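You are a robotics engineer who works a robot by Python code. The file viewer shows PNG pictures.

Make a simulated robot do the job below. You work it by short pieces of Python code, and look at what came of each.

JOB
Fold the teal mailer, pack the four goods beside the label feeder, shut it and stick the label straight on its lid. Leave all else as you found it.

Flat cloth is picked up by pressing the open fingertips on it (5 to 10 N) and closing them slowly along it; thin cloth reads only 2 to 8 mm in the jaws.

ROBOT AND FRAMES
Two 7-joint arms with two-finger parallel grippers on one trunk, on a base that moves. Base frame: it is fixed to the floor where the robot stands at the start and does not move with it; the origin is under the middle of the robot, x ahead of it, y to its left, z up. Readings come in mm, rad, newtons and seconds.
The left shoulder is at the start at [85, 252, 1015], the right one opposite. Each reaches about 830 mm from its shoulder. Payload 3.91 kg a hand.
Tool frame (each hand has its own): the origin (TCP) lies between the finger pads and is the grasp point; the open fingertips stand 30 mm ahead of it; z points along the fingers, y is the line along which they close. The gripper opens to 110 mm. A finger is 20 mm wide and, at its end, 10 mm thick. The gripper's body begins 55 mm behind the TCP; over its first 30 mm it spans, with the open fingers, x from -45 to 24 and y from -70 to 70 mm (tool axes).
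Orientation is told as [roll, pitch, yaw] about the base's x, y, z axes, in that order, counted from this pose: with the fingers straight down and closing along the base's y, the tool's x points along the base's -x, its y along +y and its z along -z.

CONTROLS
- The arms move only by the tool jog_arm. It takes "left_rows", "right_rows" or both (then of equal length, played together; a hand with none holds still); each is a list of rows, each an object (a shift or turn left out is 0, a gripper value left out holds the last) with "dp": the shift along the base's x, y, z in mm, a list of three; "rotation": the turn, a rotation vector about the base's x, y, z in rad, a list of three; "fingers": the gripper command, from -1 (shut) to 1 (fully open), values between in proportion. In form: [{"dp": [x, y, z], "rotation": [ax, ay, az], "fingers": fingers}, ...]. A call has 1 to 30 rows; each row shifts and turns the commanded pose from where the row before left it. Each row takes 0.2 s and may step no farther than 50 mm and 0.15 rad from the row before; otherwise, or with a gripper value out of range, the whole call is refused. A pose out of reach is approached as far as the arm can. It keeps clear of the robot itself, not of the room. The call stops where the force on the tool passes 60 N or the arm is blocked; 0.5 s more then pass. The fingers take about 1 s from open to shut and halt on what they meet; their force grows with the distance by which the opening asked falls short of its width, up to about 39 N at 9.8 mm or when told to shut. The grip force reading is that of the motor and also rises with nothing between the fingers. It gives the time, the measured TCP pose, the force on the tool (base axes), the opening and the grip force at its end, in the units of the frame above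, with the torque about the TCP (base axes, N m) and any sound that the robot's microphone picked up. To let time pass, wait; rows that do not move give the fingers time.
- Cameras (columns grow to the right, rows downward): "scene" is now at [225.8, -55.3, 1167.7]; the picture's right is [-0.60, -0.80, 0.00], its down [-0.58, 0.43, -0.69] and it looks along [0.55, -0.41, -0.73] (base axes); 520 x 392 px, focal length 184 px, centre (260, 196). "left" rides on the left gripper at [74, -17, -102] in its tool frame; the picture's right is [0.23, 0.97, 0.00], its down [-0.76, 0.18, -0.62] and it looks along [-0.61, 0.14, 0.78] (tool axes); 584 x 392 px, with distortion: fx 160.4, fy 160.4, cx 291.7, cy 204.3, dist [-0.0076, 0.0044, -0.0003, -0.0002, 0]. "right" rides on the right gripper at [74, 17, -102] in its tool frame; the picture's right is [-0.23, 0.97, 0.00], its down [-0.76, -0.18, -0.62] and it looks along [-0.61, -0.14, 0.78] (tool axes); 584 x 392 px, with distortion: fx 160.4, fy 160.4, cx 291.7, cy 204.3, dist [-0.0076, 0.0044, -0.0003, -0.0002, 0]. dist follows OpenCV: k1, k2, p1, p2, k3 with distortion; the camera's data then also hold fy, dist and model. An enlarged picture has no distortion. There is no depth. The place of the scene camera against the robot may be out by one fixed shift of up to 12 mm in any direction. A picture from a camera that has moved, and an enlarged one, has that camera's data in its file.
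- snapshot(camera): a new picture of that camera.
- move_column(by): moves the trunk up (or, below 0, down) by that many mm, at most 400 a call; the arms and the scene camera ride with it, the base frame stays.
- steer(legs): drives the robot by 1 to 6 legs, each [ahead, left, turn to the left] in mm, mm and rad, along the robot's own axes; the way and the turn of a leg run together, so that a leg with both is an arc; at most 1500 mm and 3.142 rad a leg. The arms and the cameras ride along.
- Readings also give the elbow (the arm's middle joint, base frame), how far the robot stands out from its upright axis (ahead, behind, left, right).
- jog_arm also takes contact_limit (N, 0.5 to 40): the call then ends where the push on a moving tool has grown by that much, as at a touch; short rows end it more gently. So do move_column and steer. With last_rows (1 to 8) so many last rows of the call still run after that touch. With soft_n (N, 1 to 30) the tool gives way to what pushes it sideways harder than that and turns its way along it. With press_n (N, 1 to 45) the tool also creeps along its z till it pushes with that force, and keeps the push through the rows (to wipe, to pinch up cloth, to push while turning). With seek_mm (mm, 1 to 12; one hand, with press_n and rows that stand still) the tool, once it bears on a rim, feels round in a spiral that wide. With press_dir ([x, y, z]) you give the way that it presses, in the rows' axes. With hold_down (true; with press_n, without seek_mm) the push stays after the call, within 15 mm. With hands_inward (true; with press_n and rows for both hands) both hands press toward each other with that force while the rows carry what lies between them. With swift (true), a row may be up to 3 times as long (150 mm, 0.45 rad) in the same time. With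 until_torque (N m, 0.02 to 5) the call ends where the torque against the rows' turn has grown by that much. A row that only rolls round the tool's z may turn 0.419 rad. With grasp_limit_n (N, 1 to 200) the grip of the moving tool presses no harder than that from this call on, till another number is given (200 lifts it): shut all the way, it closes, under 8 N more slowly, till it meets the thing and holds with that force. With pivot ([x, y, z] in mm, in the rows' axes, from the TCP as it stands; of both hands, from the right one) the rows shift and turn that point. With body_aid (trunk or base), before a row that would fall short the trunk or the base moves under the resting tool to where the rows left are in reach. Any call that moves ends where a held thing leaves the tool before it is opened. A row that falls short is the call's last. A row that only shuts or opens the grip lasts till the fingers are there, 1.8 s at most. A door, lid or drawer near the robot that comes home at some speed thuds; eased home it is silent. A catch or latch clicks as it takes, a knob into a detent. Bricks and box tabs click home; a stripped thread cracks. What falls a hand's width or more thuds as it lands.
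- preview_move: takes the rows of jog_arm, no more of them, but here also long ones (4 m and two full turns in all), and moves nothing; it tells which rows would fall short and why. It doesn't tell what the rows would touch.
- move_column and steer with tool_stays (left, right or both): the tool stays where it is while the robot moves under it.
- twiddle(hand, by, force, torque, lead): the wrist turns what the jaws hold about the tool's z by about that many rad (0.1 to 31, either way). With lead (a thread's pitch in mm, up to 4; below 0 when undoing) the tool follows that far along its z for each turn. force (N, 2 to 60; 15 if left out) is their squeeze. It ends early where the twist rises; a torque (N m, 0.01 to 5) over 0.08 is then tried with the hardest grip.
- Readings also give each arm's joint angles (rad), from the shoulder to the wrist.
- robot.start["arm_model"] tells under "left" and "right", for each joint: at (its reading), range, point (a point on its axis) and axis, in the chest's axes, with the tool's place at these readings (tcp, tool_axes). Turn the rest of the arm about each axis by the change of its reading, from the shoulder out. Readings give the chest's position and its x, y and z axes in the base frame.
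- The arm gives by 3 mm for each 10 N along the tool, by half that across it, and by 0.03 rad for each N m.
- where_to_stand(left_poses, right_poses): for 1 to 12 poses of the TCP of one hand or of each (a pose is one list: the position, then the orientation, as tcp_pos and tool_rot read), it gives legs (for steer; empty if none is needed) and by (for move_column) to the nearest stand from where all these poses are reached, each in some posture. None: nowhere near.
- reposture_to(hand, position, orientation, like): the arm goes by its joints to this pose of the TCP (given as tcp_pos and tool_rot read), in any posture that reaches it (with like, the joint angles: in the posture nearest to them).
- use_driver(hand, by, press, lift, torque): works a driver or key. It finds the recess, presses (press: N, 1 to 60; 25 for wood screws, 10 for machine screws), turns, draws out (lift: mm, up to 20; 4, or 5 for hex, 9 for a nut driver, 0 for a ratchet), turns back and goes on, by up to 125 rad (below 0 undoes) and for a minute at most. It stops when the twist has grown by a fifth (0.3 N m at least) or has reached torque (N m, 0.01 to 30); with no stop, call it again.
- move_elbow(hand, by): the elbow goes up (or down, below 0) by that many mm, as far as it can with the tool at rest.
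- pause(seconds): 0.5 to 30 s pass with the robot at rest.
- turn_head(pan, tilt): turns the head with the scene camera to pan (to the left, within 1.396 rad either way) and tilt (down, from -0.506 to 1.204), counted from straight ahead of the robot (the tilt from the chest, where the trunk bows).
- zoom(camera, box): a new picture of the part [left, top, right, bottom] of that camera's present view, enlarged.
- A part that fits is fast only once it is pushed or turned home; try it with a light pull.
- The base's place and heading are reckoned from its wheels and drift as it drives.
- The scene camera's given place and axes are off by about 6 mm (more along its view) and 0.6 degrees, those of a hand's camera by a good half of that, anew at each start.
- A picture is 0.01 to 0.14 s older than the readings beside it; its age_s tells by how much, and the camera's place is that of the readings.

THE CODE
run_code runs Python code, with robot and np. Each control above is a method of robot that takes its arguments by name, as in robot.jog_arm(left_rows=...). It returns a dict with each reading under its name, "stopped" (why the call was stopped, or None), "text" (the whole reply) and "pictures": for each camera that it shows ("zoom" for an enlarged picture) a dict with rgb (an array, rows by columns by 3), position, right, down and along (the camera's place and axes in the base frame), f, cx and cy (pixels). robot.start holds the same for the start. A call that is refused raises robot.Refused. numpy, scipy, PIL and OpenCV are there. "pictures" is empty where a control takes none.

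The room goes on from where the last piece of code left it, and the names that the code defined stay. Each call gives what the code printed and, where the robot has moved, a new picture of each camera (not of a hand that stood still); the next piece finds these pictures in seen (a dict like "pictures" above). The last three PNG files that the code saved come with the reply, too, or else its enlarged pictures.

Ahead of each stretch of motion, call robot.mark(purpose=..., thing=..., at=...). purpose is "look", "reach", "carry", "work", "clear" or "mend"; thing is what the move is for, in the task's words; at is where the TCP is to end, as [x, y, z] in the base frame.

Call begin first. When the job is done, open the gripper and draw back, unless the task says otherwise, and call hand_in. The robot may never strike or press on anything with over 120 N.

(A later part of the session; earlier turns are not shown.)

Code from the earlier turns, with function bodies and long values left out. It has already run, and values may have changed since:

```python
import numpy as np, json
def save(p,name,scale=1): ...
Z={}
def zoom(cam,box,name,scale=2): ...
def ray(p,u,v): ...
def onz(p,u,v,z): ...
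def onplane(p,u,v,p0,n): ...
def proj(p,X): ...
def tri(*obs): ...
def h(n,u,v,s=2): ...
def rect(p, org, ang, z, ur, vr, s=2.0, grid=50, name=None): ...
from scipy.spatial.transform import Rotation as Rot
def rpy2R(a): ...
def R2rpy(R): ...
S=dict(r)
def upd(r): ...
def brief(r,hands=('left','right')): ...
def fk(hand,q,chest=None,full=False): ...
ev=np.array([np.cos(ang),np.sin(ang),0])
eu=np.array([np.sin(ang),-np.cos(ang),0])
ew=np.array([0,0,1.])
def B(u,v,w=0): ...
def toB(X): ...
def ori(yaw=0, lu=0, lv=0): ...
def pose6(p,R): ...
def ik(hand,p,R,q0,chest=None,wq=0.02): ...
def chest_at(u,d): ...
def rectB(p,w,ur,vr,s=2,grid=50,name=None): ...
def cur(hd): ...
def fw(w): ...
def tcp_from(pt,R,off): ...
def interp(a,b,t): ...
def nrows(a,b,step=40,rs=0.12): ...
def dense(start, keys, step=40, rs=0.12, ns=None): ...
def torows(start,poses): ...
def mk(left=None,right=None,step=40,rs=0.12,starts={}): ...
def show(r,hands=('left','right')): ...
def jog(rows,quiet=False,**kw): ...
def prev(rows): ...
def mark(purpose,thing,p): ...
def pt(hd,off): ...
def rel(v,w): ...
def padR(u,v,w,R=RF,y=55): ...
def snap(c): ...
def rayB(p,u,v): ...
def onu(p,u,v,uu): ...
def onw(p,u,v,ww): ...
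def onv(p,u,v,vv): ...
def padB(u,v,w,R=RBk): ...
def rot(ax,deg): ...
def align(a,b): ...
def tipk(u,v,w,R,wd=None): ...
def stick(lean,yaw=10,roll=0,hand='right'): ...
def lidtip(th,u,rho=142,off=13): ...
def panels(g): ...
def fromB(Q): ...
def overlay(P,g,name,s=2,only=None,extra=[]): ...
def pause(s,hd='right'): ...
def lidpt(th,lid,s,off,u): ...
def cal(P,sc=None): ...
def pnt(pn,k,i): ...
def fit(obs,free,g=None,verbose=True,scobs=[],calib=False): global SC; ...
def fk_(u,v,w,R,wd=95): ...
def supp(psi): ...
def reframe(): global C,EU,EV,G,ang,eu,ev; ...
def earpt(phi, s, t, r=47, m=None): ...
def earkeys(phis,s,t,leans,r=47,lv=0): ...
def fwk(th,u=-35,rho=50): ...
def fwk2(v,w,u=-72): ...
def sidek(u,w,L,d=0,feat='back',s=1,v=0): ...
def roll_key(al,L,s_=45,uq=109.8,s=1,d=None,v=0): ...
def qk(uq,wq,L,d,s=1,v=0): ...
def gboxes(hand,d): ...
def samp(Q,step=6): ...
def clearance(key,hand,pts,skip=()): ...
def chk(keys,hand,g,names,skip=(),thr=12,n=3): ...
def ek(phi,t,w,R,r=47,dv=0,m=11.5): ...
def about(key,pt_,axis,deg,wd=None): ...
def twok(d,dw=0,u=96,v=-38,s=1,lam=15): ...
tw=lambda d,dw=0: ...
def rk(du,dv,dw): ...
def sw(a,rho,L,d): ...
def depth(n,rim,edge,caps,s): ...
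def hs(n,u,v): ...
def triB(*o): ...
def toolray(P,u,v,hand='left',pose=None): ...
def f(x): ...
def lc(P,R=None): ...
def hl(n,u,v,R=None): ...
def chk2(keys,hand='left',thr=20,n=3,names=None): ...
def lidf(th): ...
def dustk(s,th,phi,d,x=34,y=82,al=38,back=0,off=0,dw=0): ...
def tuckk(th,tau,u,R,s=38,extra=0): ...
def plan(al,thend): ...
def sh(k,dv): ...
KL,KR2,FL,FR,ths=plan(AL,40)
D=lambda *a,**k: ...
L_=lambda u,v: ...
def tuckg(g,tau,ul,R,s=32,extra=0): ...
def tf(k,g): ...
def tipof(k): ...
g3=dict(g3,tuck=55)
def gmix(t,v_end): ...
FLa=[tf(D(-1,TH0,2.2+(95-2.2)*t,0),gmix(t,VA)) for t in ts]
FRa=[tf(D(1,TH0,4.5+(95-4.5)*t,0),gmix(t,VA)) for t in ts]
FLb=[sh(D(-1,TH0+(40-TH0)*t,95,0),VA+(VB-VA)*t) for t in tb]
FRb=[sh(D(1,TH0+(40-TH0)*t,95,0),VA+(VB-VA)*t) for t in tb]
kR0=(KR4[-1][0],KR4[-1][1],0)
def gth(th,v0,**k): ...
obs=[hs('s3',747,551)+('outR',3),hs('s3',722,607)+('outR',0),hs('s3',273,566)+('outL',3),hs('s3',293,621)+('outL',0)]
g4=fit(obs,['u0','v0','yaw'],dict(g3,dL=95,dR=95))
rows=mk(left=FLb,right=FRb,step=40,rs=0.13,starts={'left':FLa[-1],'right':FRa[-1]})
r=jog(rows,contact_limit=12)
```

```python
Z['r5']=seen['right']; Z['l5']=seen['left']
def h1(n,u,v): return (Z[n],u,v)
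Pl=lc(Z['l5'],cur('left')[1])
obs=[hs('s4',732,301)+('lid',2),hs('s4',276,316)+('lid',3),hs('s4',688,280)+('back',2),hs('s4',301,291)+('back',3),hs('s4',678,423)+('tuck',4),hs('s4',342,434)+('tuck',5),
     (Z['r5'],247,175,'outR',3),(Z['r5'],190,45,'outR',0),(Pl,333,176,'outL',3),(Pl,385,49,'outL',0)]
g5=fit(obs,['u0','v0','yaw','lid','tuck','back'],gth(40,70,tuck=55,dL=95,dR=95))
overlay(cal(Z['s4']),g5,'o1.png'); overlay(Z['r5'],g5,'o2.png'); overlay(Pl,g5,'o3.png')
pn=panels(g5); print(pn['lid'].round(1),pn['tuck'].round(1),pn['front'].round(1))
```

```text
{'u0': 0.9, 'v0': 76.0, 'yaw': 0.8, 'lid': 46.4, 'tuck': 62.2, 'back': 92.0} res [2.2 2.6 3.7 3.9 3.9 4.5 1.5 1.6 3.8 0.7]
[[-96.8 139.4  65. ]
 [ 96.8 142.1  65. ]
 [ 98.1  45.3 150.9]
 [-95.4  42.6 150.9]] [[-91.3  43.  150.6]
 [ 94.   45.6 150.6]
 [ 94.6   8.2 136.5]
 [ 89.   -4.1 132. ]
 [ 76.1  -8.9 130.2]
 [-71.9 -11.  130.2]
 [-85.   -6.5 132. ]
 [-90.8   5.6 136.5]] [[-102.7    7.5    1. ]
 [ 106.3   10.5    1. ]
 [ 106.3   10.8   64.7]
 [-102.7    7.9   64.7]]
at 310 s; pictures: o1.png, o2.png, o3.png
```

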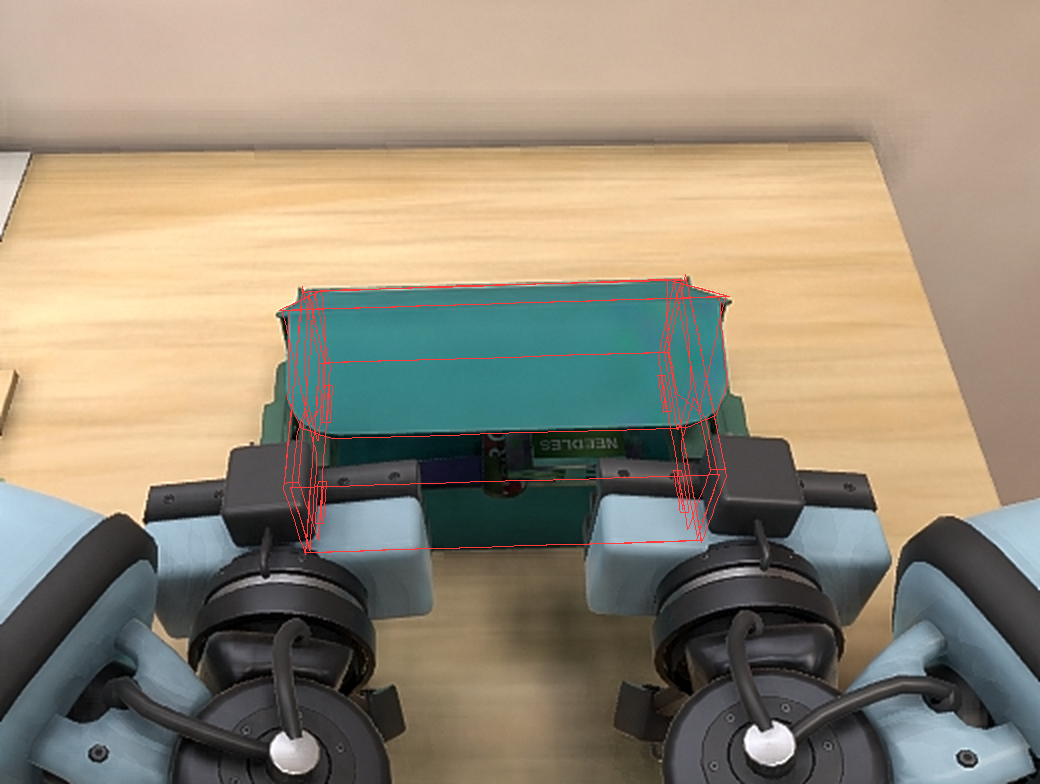

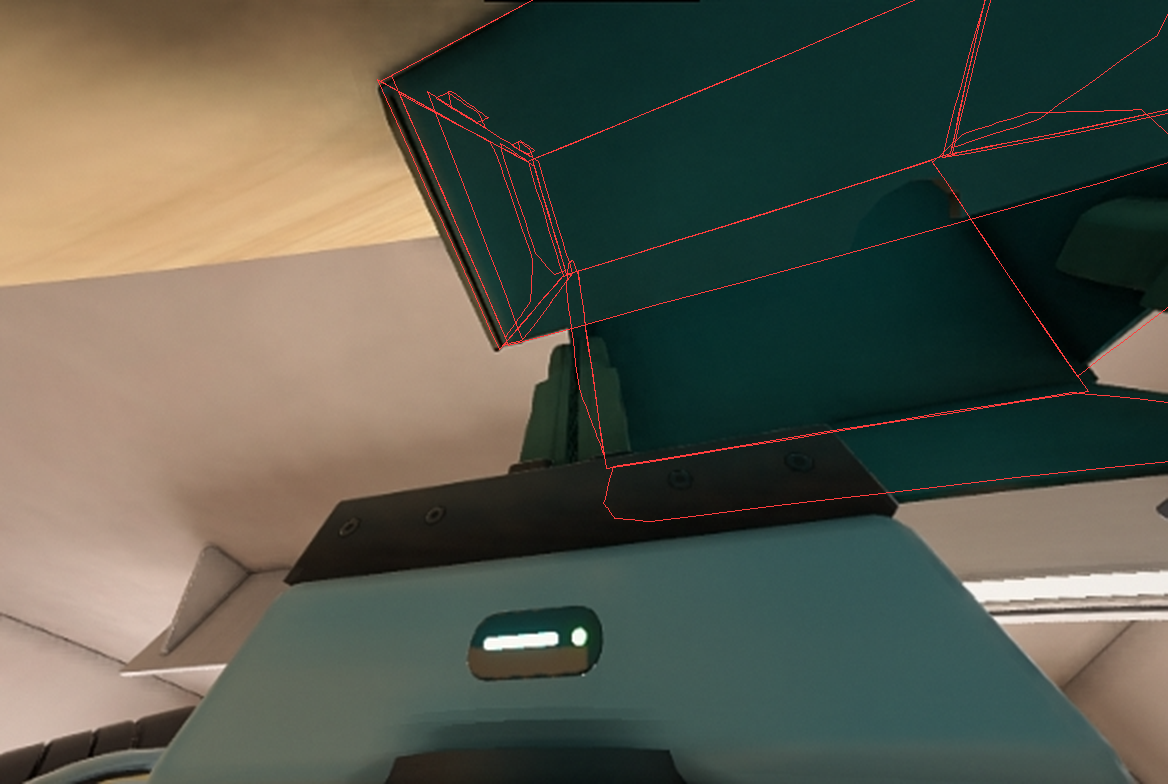

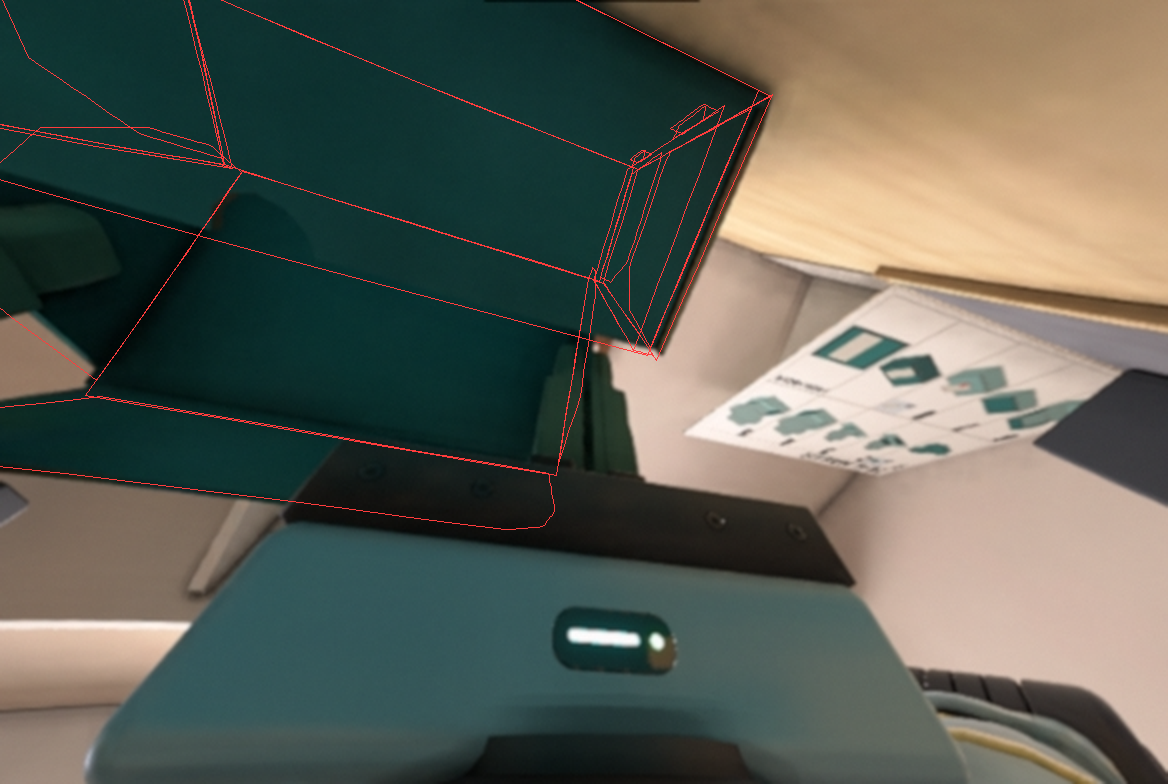

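```python
def corner(g,th,tau,L2=62,s=38,gap=0,dwid=0,ul=0):
    # right hand astride the lid/tuck corner; g gives the box pose
    gg=dict(g,lid=180-g['back']-th,tuck=tau); pn=panels(gg)
    L=fromB(pn['lid']); H=(L[0]+L[1])/2; K=(L[2]+L[3])/2; e=(L[1]-L[0])/np.linalg.norm(L[1]-L[0]); a=(K-H)/np.linalg.norm(K-H)
    no=np.cross(a,e); no*=np.sign(no[2])
    T=fromB(pn['tuck']); td=(T[2]-T[1])/np.linalg.norm(T[2]-T[1]); o=np.cross(td,e); o*=np.sign(o@(a+no*np.cos(np.radians(tau))))
    pr=H+L2*a+1.2*no; pf=K+s*td+1.2*o
    y=(pr-pf); d=np.linalg.norm(y); y/=d
    z=np.cross(y,e); z*=-np.sign(z[2])
    R=np.c_[e,np.cross(z,e),z]
    tip=(pr+pf)/2+ul*e-gap*z
    return (tip-30*z,R,d+dwid)
th5=180-g5['back']-g5['lid']; print(th5)
for th,tau in((th5,60),(35,80),(30,95),(25,103),(21,103)):
    k=corner(g5,th,tau); pn=panels(dict(g5,lid=180-g5['back']-th,tuck=tau))
    print(th,tau,tipof(k),round(k[2],1),'lean',np.degrees(np.arcsin(-k[1][:,2]@ev)).round(1),'tuck tip',((pn['tuck'][4]+pn['tuck'][5])/2).round(1))
print(np.degrees(Rot.from_matrix(corner(g5,th5,60)[1]@ori(90,0,20).T).as_rotvec()).round(1))
def Dv(*a,**k): return sh(D(*a,**k),70)
def pit(k,deg,du=0,dv=0,dw=0,wd=None,yaw=0):
    tip=k[0]+30*k[1][:,2]+du*eu+dv*ev+dw*ew; R=rot(ew,yaw)@rot(eu,-deg)@k[1]
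    return (tip-30*R[:,2],R,k[2] if wd is None else wd)
k1=Dv(1,40,90,18)
KR5=[k1,pit(Dv(1,40,90,18,back=34),8),pit(Dv(1,40,90,18,back=48),22,du=32,yaw=8),tipk(140,15,160,ori(35,12,-35),50),tipk(85,45,200,ori(70,5,-5),85),corner(g5,th5,60,gap=45,dwid=4),corner(g5,th5,60,gap=12,dwid=4)]
for k in KR5: print(tipof(k))
chk([FRb[-1]]+KR5,'right',dict(g5,tuck=60,dR=89),['tuck','lid','dR','front','spR'],thr=14,n=5)
rows=mk(right=KR5,step=40,rs=0.14,starts={'right':FRb[-1]}); prev(rows)
```

```text
41.6
41.6 60 [  1.2  51.3 123.6] 93.7 lean 20.7 tuck tip [  2.1 -10.7 132.3]
35 80 [  1.3  48.8 107.4] 84.5 lean 8.0 tuck tip [ 2.  -5.9 97.9]
30 95 [ 1.3 49.6 96.4] 76.2 lean -0.9 tuck tip [ 1.9  4.5 76.9]
25 103 [ 1.3 49.7 87.5] 71.4 lean -7.6 tuck tip [ 1.8 11.8 62.7]
21 103 [ 1.3 48.4 81.1] 71.4 lean -11.6 tuck tip [ 1.8 12.3 53.8]
[0.2 0.6 0.8]
[96.5 54.8 92.9]
[96.5 21.1 97.7]
[128.5   7.3  99.6]
[140.  15. 160.]
[ 85.  45. 200.]
[  1.   67.2 165.7]
[  1.2  55.6 134.8]
1 [96. 55. 93.] {'tuck': (12.3, 'body'), 'dR': (2.6, 'f-')}
2 [96. 21. 98.] {'dR': (6.2, 'f-'), 'tuck': (12.8, 'F+')}
3 [128.   7. 100.] {'tuck': (12.5, 'F+'), 'dR': (12.0, 'f+')}
4 [140.  15. 160.] {'tuck': (5.5, 'f+')}
7 [  1.  56. 135.] {'tuck': (12.2, 'f+'), 'lid': (13.1, 'f-')}
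{'right_rows': 22} right hand would fall short: row 4, 5, 6, 7, 8, 9, 10 (row 4: joint 4 at its end (1 is at the shoulder); short by 7.0 mm and 0.052 rad; another posture of the arm reaches the last pose; with body_aid the robot looks for a place from which the rows are in reach)
at 310 s; pictures: scene
```

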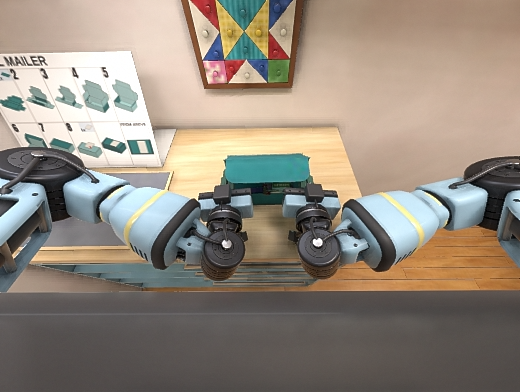

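```python
am=robot.start['arm_model']['right']
for j in am['joints'] if 'joints' in am else []: print(j)
print({k:v for k,v in am.items() if k!='joints'})
print(S['chest position'],S['chest axes'])
```

```text
{'at': [1.13621, 2.215, -0.19303, 2.02755, 2.24868, -1.66435, 0.25482], 'range': [[-1.15192, 2.96706], [-0.40143, 2.56563], [-2.56563, 2.56563], [0.03491, 2.51327], [-2.86234, 2.86234], [-2.00713, 2.00713], [-3.00197, 3.00197]], 'point': [[20.0, -182.0, 0.0], [20.0, -252.0, 0.0], [-34.4, -331.8, 25.2], [-144.7, -521.6, 108.9], [-79.7, -520.1, 188.5], [74.1, -468.0, 320.0], [105.6, -468.1, 275.0]], 'axis': [[0.0, -1.0, 0.0], [-0.4211, 0.0, -0.907], [-0.5447, -0.7996, 0.2529], [-0.631, 0.5894, 0.5045], [0.736, 0.2493, 0.6294], [0.2048, -0.9682, 0.144], [0.5736, -0.0005, -0.8191]], 'slides': [False, False, False, False, False, False, False], 'tcp': [183.0, -468.1, 164.4], 'tool_axes': [[-0.8191, 0.0018, -0.5736], [0.0017, 1.0, 0.0006], [0.5736, -0.0005, -0.8191]]}
[84.5, -164.5, 1172.4] [[0.8847, -0.2275, -0.4068], [0.2491, 0.9685, 0.0002], [0.3939, -0.1015, 0.9135]]
at 310 s; pictures: none, as the robot has not moved
```

```python
def wdist_q4(q4):
    P=np.array(am['point']); A=np.array(am['axis']); Q=Rot.from_rotvec(A[3]*(q4-am['at'][3])).as_matrix()
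    return np.linalg.norm(P[3]+Q@(P[5]-P[3])-P[1])
print([(q,round(wdist_q4(q))) for q in (2.0,2.27,2.4,2.45,2.51)])
def shoulder(hd):
    c=np.array(S['chest position']); A=np.array(S['chest axes']); return c+np.array(robot.start['arm_model'][hd]['point'][1])@A
def wd(k,hd='right'): return round(float(np.linalg.norm(k[0]-190*k[1][:,2]-shoulder(hd))))
print(toB(shoulder('right')).round(),toB(shoulder('left')).round(),wd(cur('right')),[wd(k) for k in KR5])
```

```text
[(2.0, 397), (2.27, 325), (2.4, 289), (2.45, 274), (2.51, 257)]
[ 240. -376.  313.] [-264. -372.  313.] 325 [320, 281, 237, 274, 437, 577, 564]
at 310 s; pictures: none, as the robot has not moved
```

```python
k2=Dv(1,40,90,18,back=35)
KR5=[k1,k2,pit(k2,6,du=40,dv=3,dw=5,yaw=-12),pit(k2,28,du=46,dv=18,dw=32,yaw=-6),tipk(128,52,170,ori(22,4,-32),30),tipk(85,62,196,ori(60,2,-2),75),corner(g5,th5,60,gap=48,dwid=4),corner(g5,th5,60,gap=12,dwid=4)]
print([wd(k) for k in KR5])
for k in KR5: print(tipof(k))
chk([FRb[-1]]+KR5,'right',dict(g5,tuck=60,dR=89),['tuck','lid','dR','front','spR'],thr=14,n=5)
rows=mk(right=KR5,step=40,rs=0.14,starts={'right':FRb[-1]}); prev(rows)
```

```text
[320, 294, 288, 270, 330, 467, 578, 564]
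[96.5 54.8 92.9]
[96.5 20.1 97.8]
[136.5  23.1 102.8]
[142.5  38.1 129.8]
[128.  52. 170.]
[ 85.  62. 196.]
[  1.   68.3 168.5]
[  1.2  55.6 134.8]
1 [96. 55. 93.] {'tuck': (12.3, 'body'), 'dR': (2.6, 'f-')}
2 [96. 20. 98.] {'dR': (6.2, 'f-')}
3 [136.  23. 103.] {'dR': (5.3, 'f+')}
5 [128.  52. 170.] {'lid': (10.1, 'f+'), 'dR': (12.7, 'f+')}
8 [  1.  56. 135.] {'tuck': (12.2, 'f+'), 'lid': (13.1, 'f-')}
{'right_rows': 24} every row is in reach
at 310 s; pictures: scene
```

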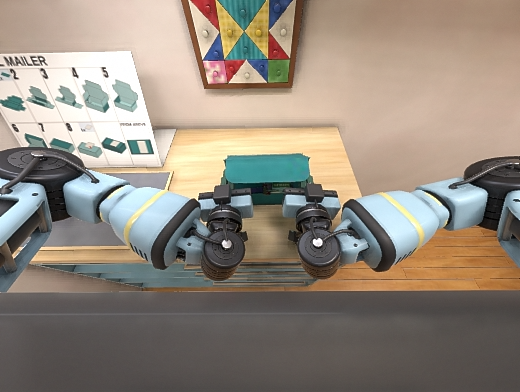

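```python
kLe=Dv(-1,40,90,0); kRe=Dv(1,40,90,0)
k2=Dv(1,40,90,18,back=42)
KR5=[k2,pit(k2,6,du=40,dv=3,dw=5,yaw=-12),pit(k2,27,du=45,dv=25,dw=31,yaw=-8),tipk(132,52,172,ori(22,3,-32),30),tipk(85,62,196,ori(60,2,-2),75),corner(g5,th5,60,gap=48,dwid=6),corner(g5,th5,60,gap=22,dwid=6)]
print([wd(k) for k in KR5]); chk([k1]+KR5,'right',dict(g5,tuck=60,dR=89),['tuck','lid','dR','front','spR'],thr=12,n=5)
mark('clear','right dust flap of the mailer',KR5[1][0])
r=jog(mk(left=[kLe],right=[kRe],starts={'left':FLb[-1],'right':FRb[-1]}),quiet=True)
r=jog({'right_rows':[{'fingers':fw(18)}]})
rows=mk(right=KR5,step=40,rs=0.14,starts={'right':k1}); prev(rows)
```

```text
[290, 283, 273, 330, 467, 578, 568]
1 [96. 13. 99.] {'dR': (6.2, 'f-')}
t 311.6 stopped: None {}
  right tcpB [97.2 25.6 95.8] tipB [97.1 55.3 91.7] F_uvw [ 1.1 -0.4 -0.8] T [0.   0.02 0.01] w 17.9 g 0.0 q [ 1.68  0.53 -2.    2.29 -0.39 -1.84  1.85]
  TEXT: ['left_mean force: [0.35, -1.28, 1.34]', 'right_mean force: [-0.15, 0.37, -0.1]', "right joints allow a turn about the tool's z of: [2.443, -5.585]"]
{'right_rows': 24} every row is in reach
at 312 s; pictures: scene, right, left
```

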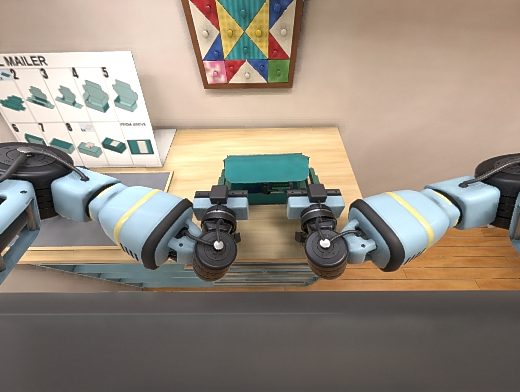

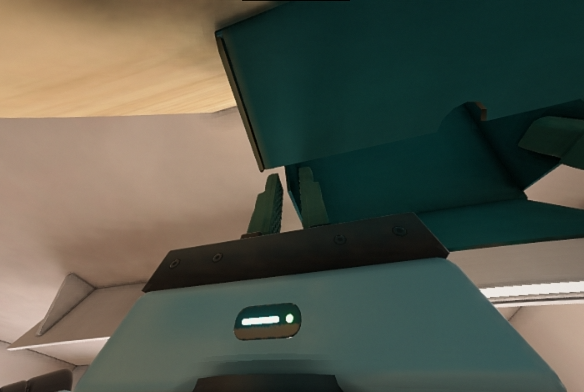

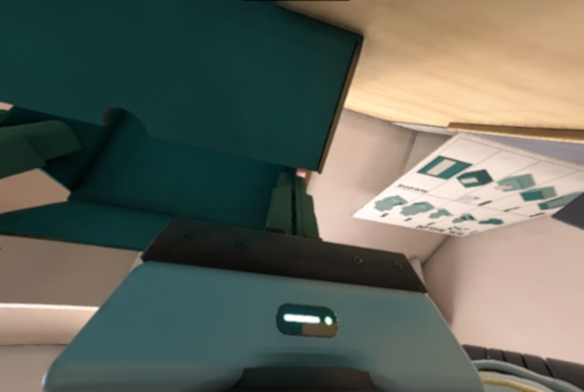

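```python
mark('reach','lid and tuck flap of the mailer',KR5[-1][0])
r=jog(rows)
z=zoom('scene',[190,100,350,250],'s5'); Z['r6']=seen['right'] if False else snap('right'); Z['l6']=snap('left')
overlay(Z['r6'],dict(g5,tuck=60),'o2.png'); overlay(lc(Z['l6'],cur('left')[1]),dict(g5,tuck=60),'o3.png')
```

```text
t 316.9 stopped: None {}
  right tcpB [  2.8  69.6 171.5] tipB [  2.9  59.1 143.4] F_uvw [-0.8 -0.1  0.7] T [0. 0. 0.] w 99.8 g 0.1 q [ 2.04  0.12 -1.53  1.17  1.92 -1.81 -0.5 ]
  TEXT: ["right joints allow a turn about the tool's z of: [3.84, -2.443]"]
at 317 s; pictures: scene, right, s5.png, o2.png, o3.png
```

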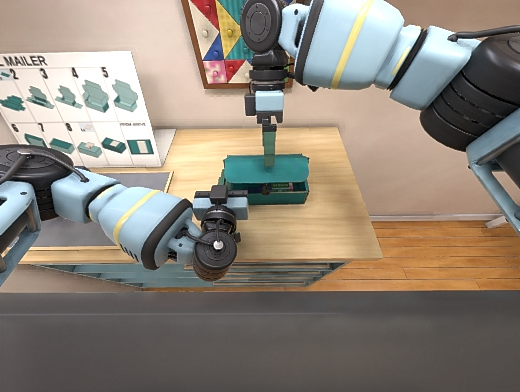

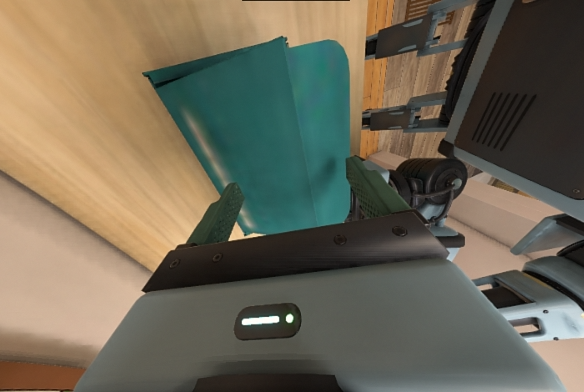

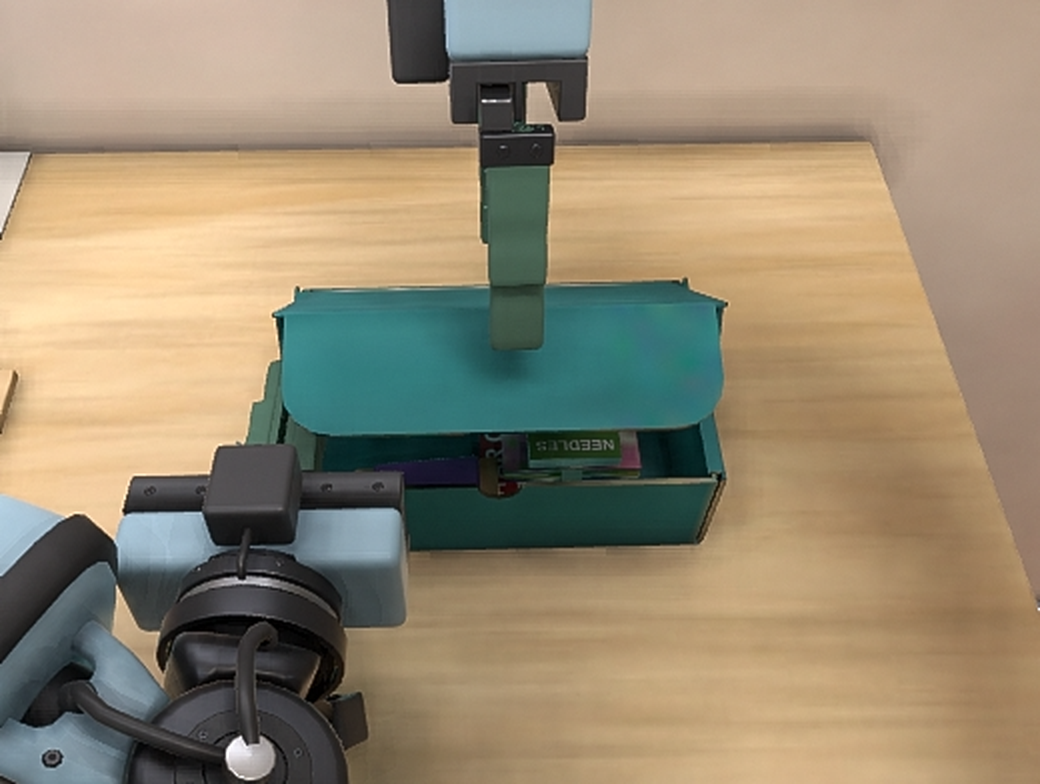

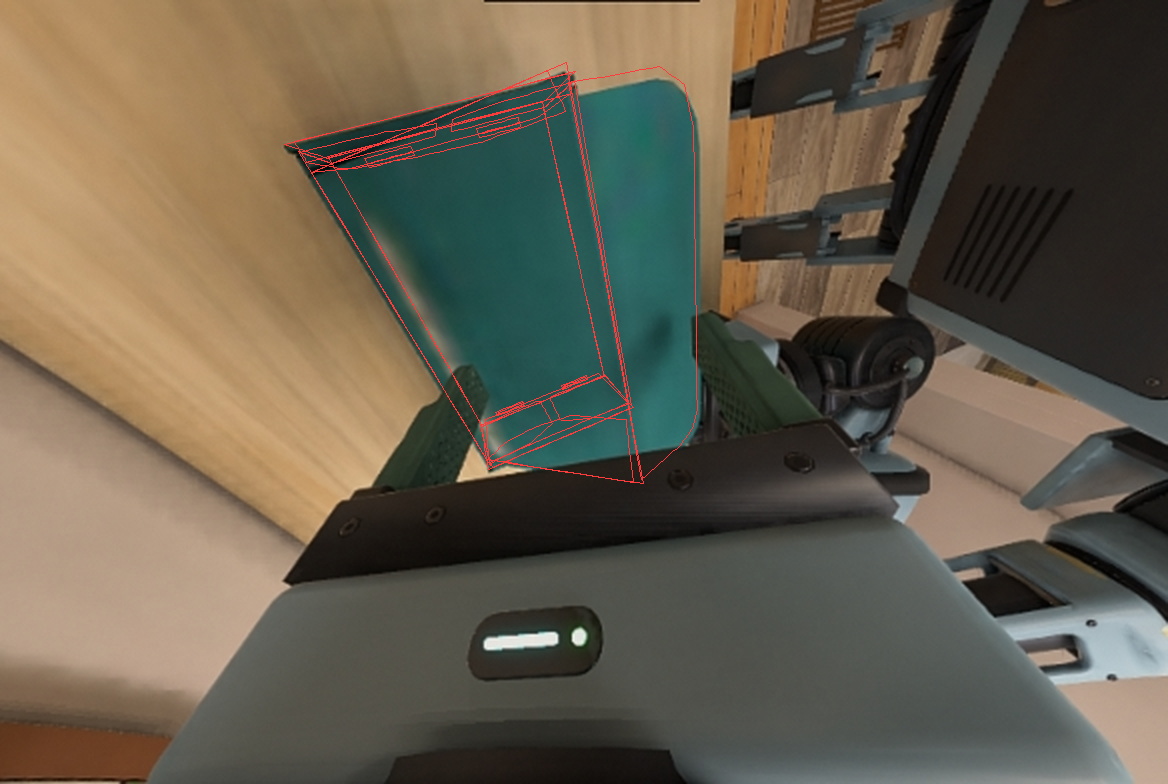

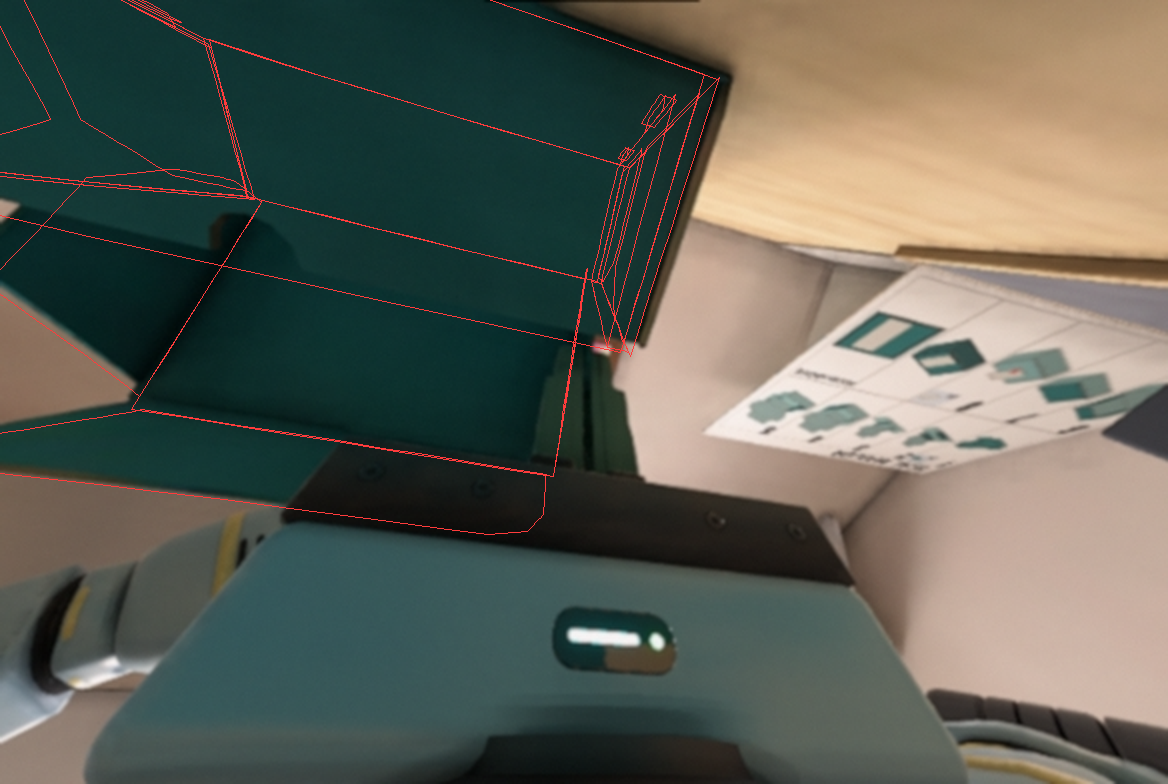

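```python
Rl=cur('left')[1]
obs=[hs('s5',728,303)+('lid',2),hs('s5',272,315)+('lid',3),hs('s5',685,281)+('back',2),hs('s5',297,290)+('back',3),hs('s5',675,424)+('tuck',4),hs('s5',338,433)+('tuck',5),hs('s5',725,475)+('outR',3),hs('s5',703,540)+('outR',0),
 h('r6',571,75)+('lid',2),h('r6',286,148)+('back',2),h('r6',697,130)+('tuck',4),hl('l6',643,347,Rl)+('outL',3),hl('l6',731,77,Rl)+('outL',0),hl('l6',132,395,Rl)+('lid',2)]
g6=fit(obs,['u0','v0','yaw','lid','tuck','back','front'],g5)
pn=panels(g6); print(pn['lid'].round(1),pn['tuck'][[4,5]].round(1),pn['front'].round(1), 180-g6['back']-g6['lid'])
overlay(cal(Z['s5']),g6,'o1.png'); overlay(Z['r6'],g6,'o2.png'); overlay(lc(Z['l6'],Rl),g6,'o3.png')
```

```text
{'u0': -0.3, 'v0': 77.1, 'yaw': 0.7, 'lid': 49.5, 'tuck': 54.6, 'back': 90.5, 'front': 90.3} res [1.5 2.3 4.2 5.4 4.1 4.7 0.7 2.  1.9 3.1 0.5 3.9 1.6 4.2]
[[-97.9 142.4  65. ]
 [ 95.7 144.7  65. ]
 [ 96.9  45.5 148.2]
 [-96.7  43.2 148.2]] [[ 74.8 -10.5 133.3]
 [-73.2 -12.3 133.3]] [[-104.     8.8    1. ]
 [ 105.    11.4    1. ]
 [ 105.    11.7   64.7]
 [-104.     9.2   64.7]] 40.0
at 317 s; pictures: o1.png, o2.png, o3.png
```

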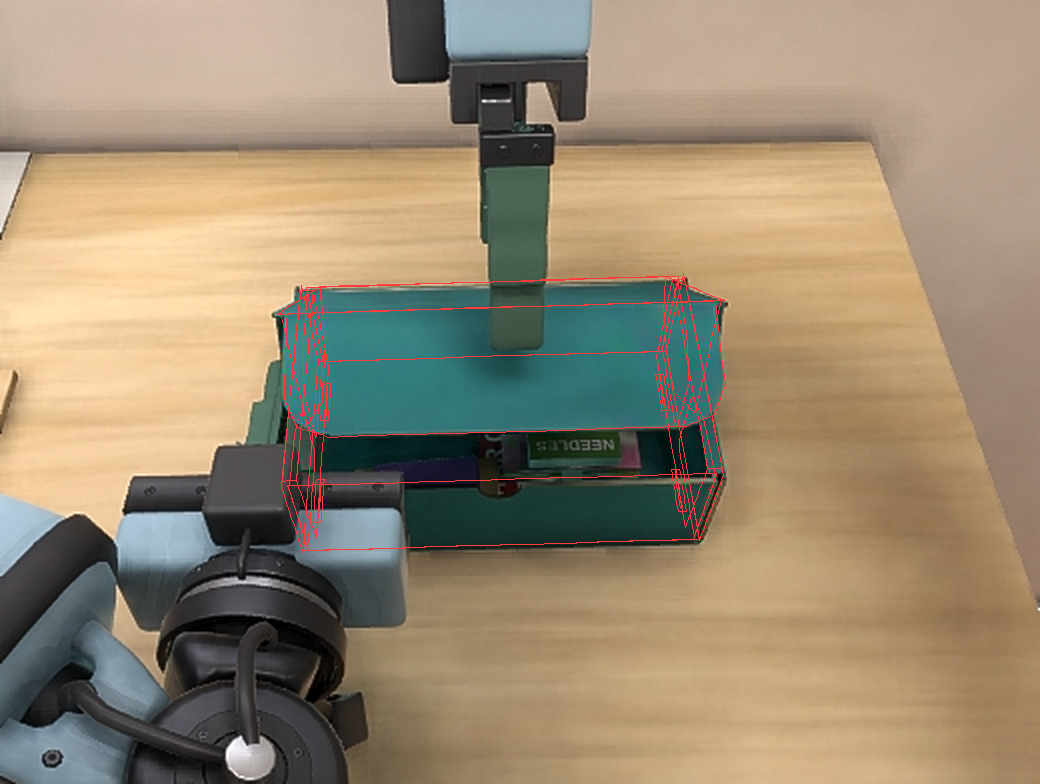

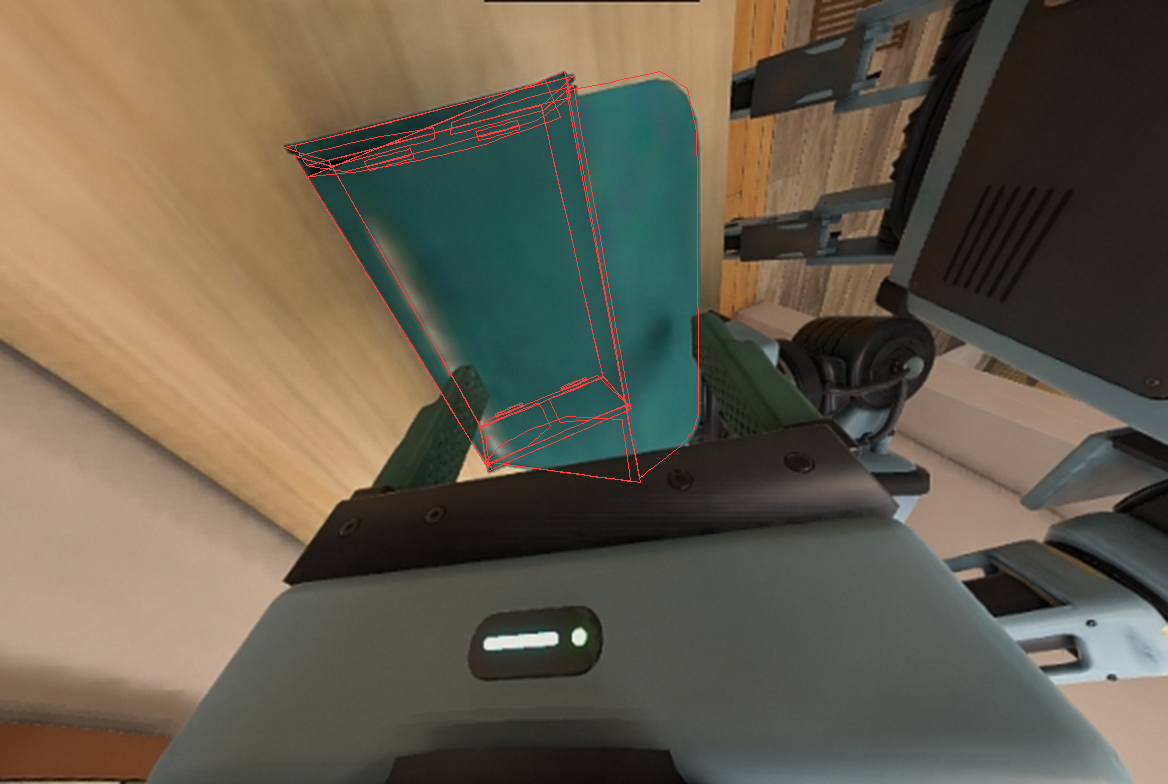

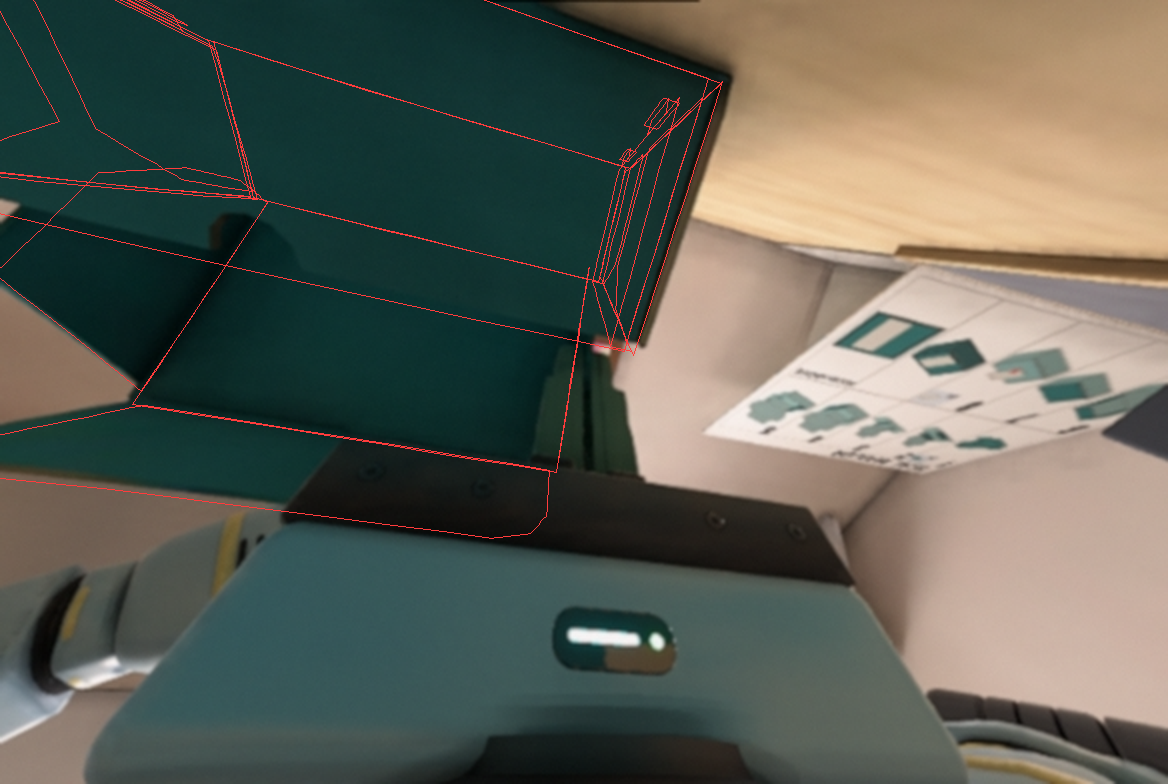

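```python
kc0=corner(g6,40,55,gap=1.0,dwid=0); print(tipof(kc0),kc0[2])
k1L=Dv(-1,40,90,18); k2L=Dv(-1,40,90,18,back=42)
KL5=[k2L,pit(k2L,0,du=-62,dv=0,dw=6,yaw=14)]
print([wd(k,'left') for k in KL5]); chk([k1L]+KL5,'left',dict(g6,dL=89),['tuck','lid','dL','front','spL'],thr=12,n=5)
mark('reach','lid and tuck flap of the mailer',kc0[0])
r=jog(mk(right=[kc0],step=12,starts={'right':KR5[-1]}))
rowsL=mk(left=KL5,step=30,rs=0.12,starts={'left':k1L}); prev(rowsL)
zoom('right',[200,100,400,260],'r7')
```

```text
[  0.   52.4 123.6] 95.66260772087564
[300, 295]
1 [-97.  13.  99.] {'dL': (8.0, 'f+')}
t 317.8 stopped: None {}
  right tcpB [  0.7  63.4 152.1] tipB [  0.7  52.9 124. ] F_uvw [-0.   0.5  0.1] T [ 0.   -0.01  0.02] w 96.4 g 0.0 q [ 2.    0.13 -1.54  1.21  1.89 -1.78 -0.48]
  TEXT: ["right joints allow a turn about the tool's z of: [3.84, -2.443]"]
{'left_rows': 5} every row is in reach
at 318 s; pictures: scene, right, r7.png
```

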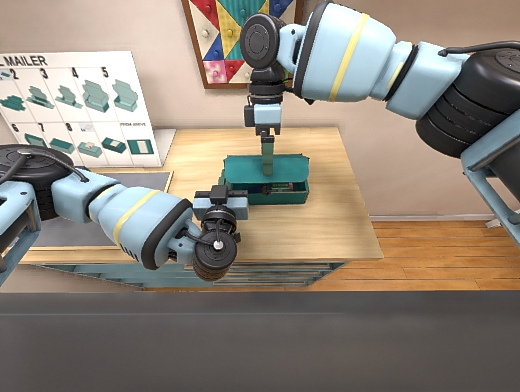

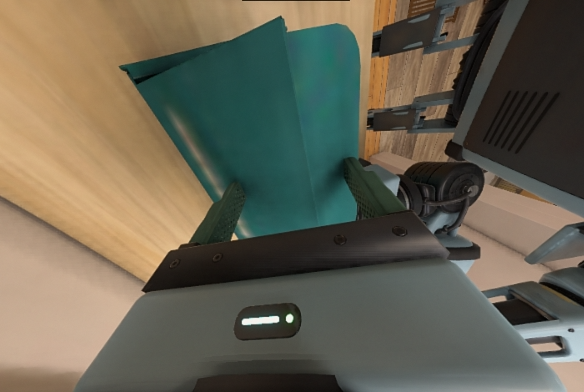

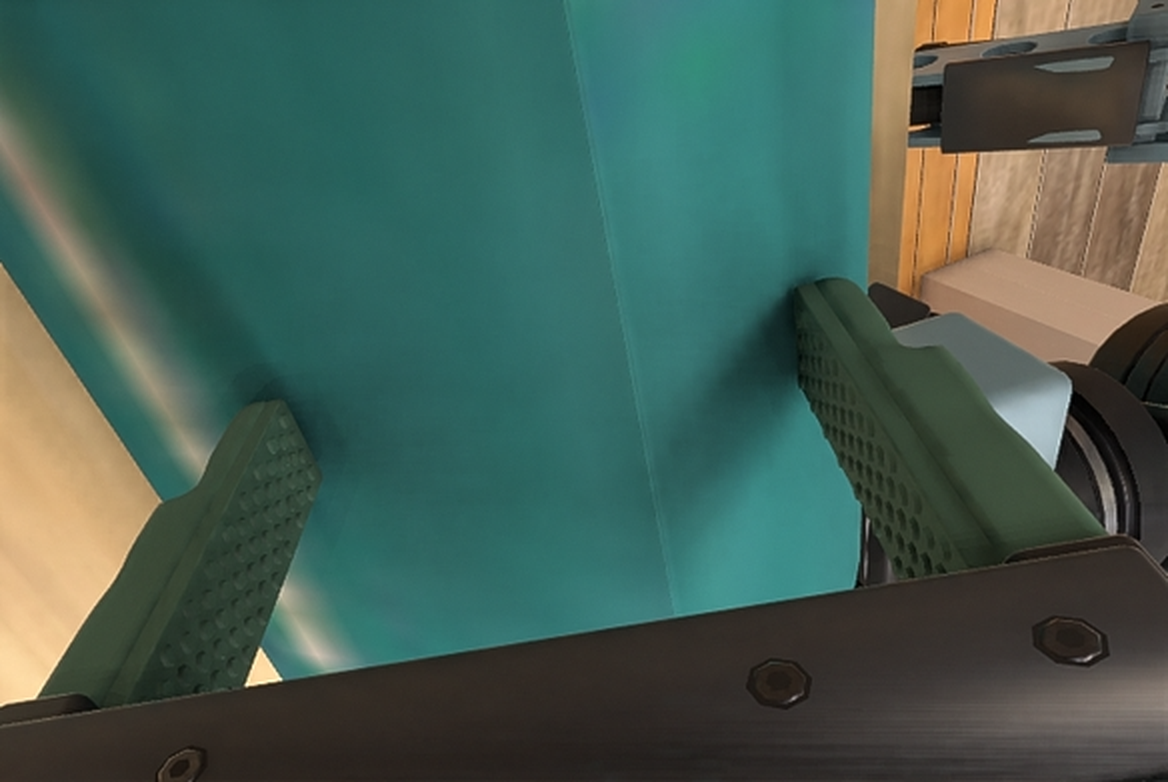

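```python
mark('clear','left dust flap of the mailer',KL5[-1][0])
r=jog({'left_rows':[{'fingers':fw(18)}]+rowsL['left_rows']})
KC=[corner(g6,th,ta,dwid=dw_) for th,ta,dw_ in ((38,64,-0.3),(36,73,-0.6),(34.5,81,-0.9),(33,89,-1.2),(31.5,97,-1.5),(30,104,-1.8))]
for k in KC: print(tipof(k),round(k[2],1))
rows=mk(right=KC,step=12,rs=0.06,starts={'right':kc0}); prev(rows); print([round(x.get('fingers',9),3) for x in rows['right_rows']])
z=zoom('scene',[190,100,350,250],'s6')
```

```text
t 319.7 stopped: None {}
  left tcpB [-151.9  -16.1  109.7] tipB [-159.1   12.7  105.6] F_uvw [-0.2  1.8  0. ] T [ 0.05  0.01 -0.02] w 18.0 g 0.0 q [ 1.18  0.55 -1.56  2.38 -0.72 -2.02  1.43]
  TEXT: ["left joints allow a turn about the tool's z of: [4.363, -2.269]"]
[  0.   51.1 116.6] 91.8
[  0.   50.9 110.8] 87.4
[  0.   51.5 106.4] 83.1
[  0.   52.4 102.2] 78.5
[-0.  53.8 98.5] 73.5
[-0.  55.1 95.3] 69.0
{'right_rows': 10} every row is in reach
[0.669, 0.669, 0.589, 0.589, 0.511, 0.511, 0.427, 0.427, 0.337, 0.254]
at 320 s; pictures: scene, left, s6.png
```

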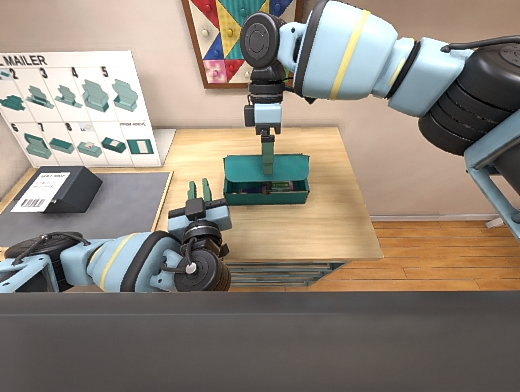

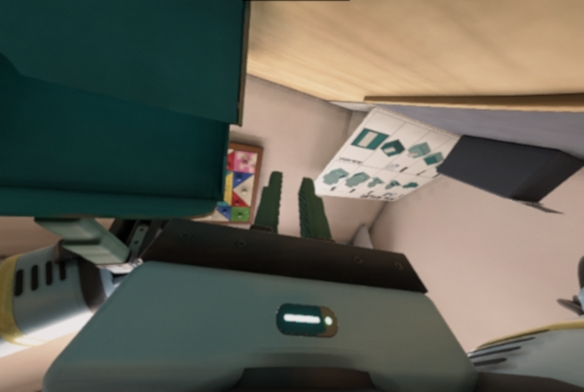

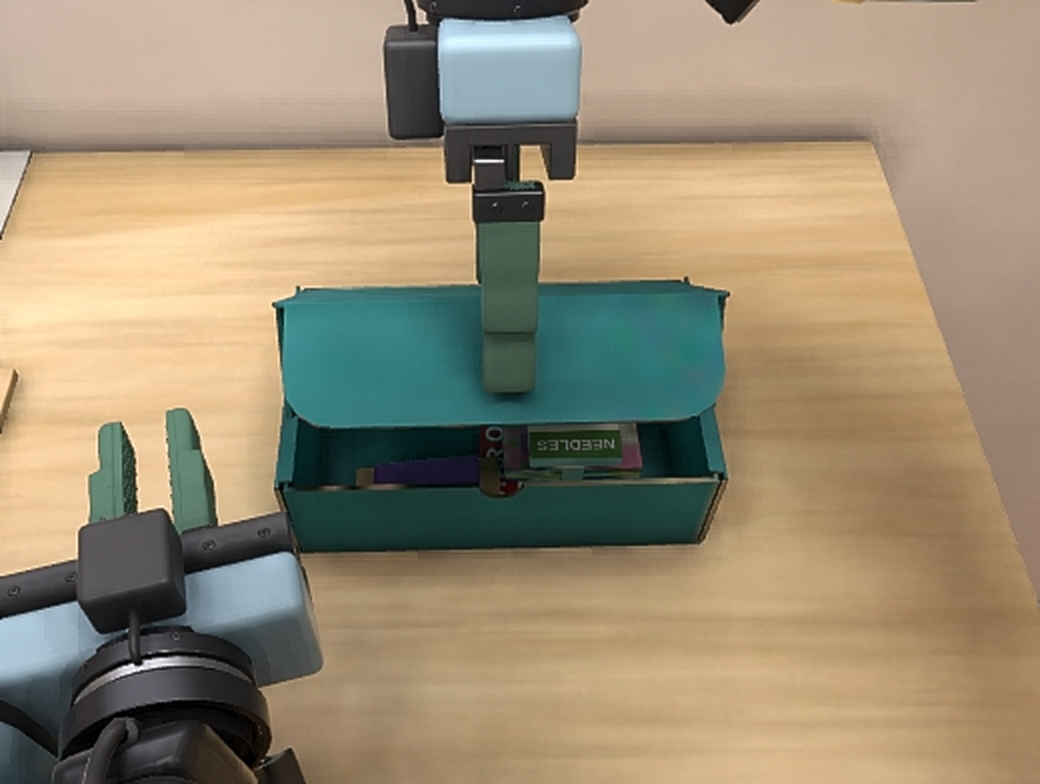

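```python
mark('work','tuck flap of the mailer: fold it in behind the front wall',KC[-1][0])
r=jog(rows)
z=zoom('scene',[190,100,350,250],'s7'); Z['r8']=snap('right'); Z['l8']=snap('left'); Rl=cur('left')[1]
gq=dict(g6,lid=180-g6['back']-30,tuck=104,dL=89,dR=89)
overlay(Z['r8'],gq,'o2.png',only=['lid','tuck','front']); overlay(lc(Z['l8'],Rl),gq,'o3.png',only=['lid','tuck','front'])
```

```text
t 322.0 stopped: None {}
  right tcpB [  0.2  54.3 125.6] tipB [ 0.2 55.6 95.6] F_uvw [ 0.4 -1.2  3.2] T [-0.03  0.03 -0.04] w 69.8 g 2.3 q [ 2.06  0.25 -1.65  1.62  1.59 -1.5  -0.22]
  TEXT: ["right joints allow a turn about the tool's z of: [3.142, -2.793]"]
at 322 s; pictures: scene, right, s7.png, o2.png, o3.png
```

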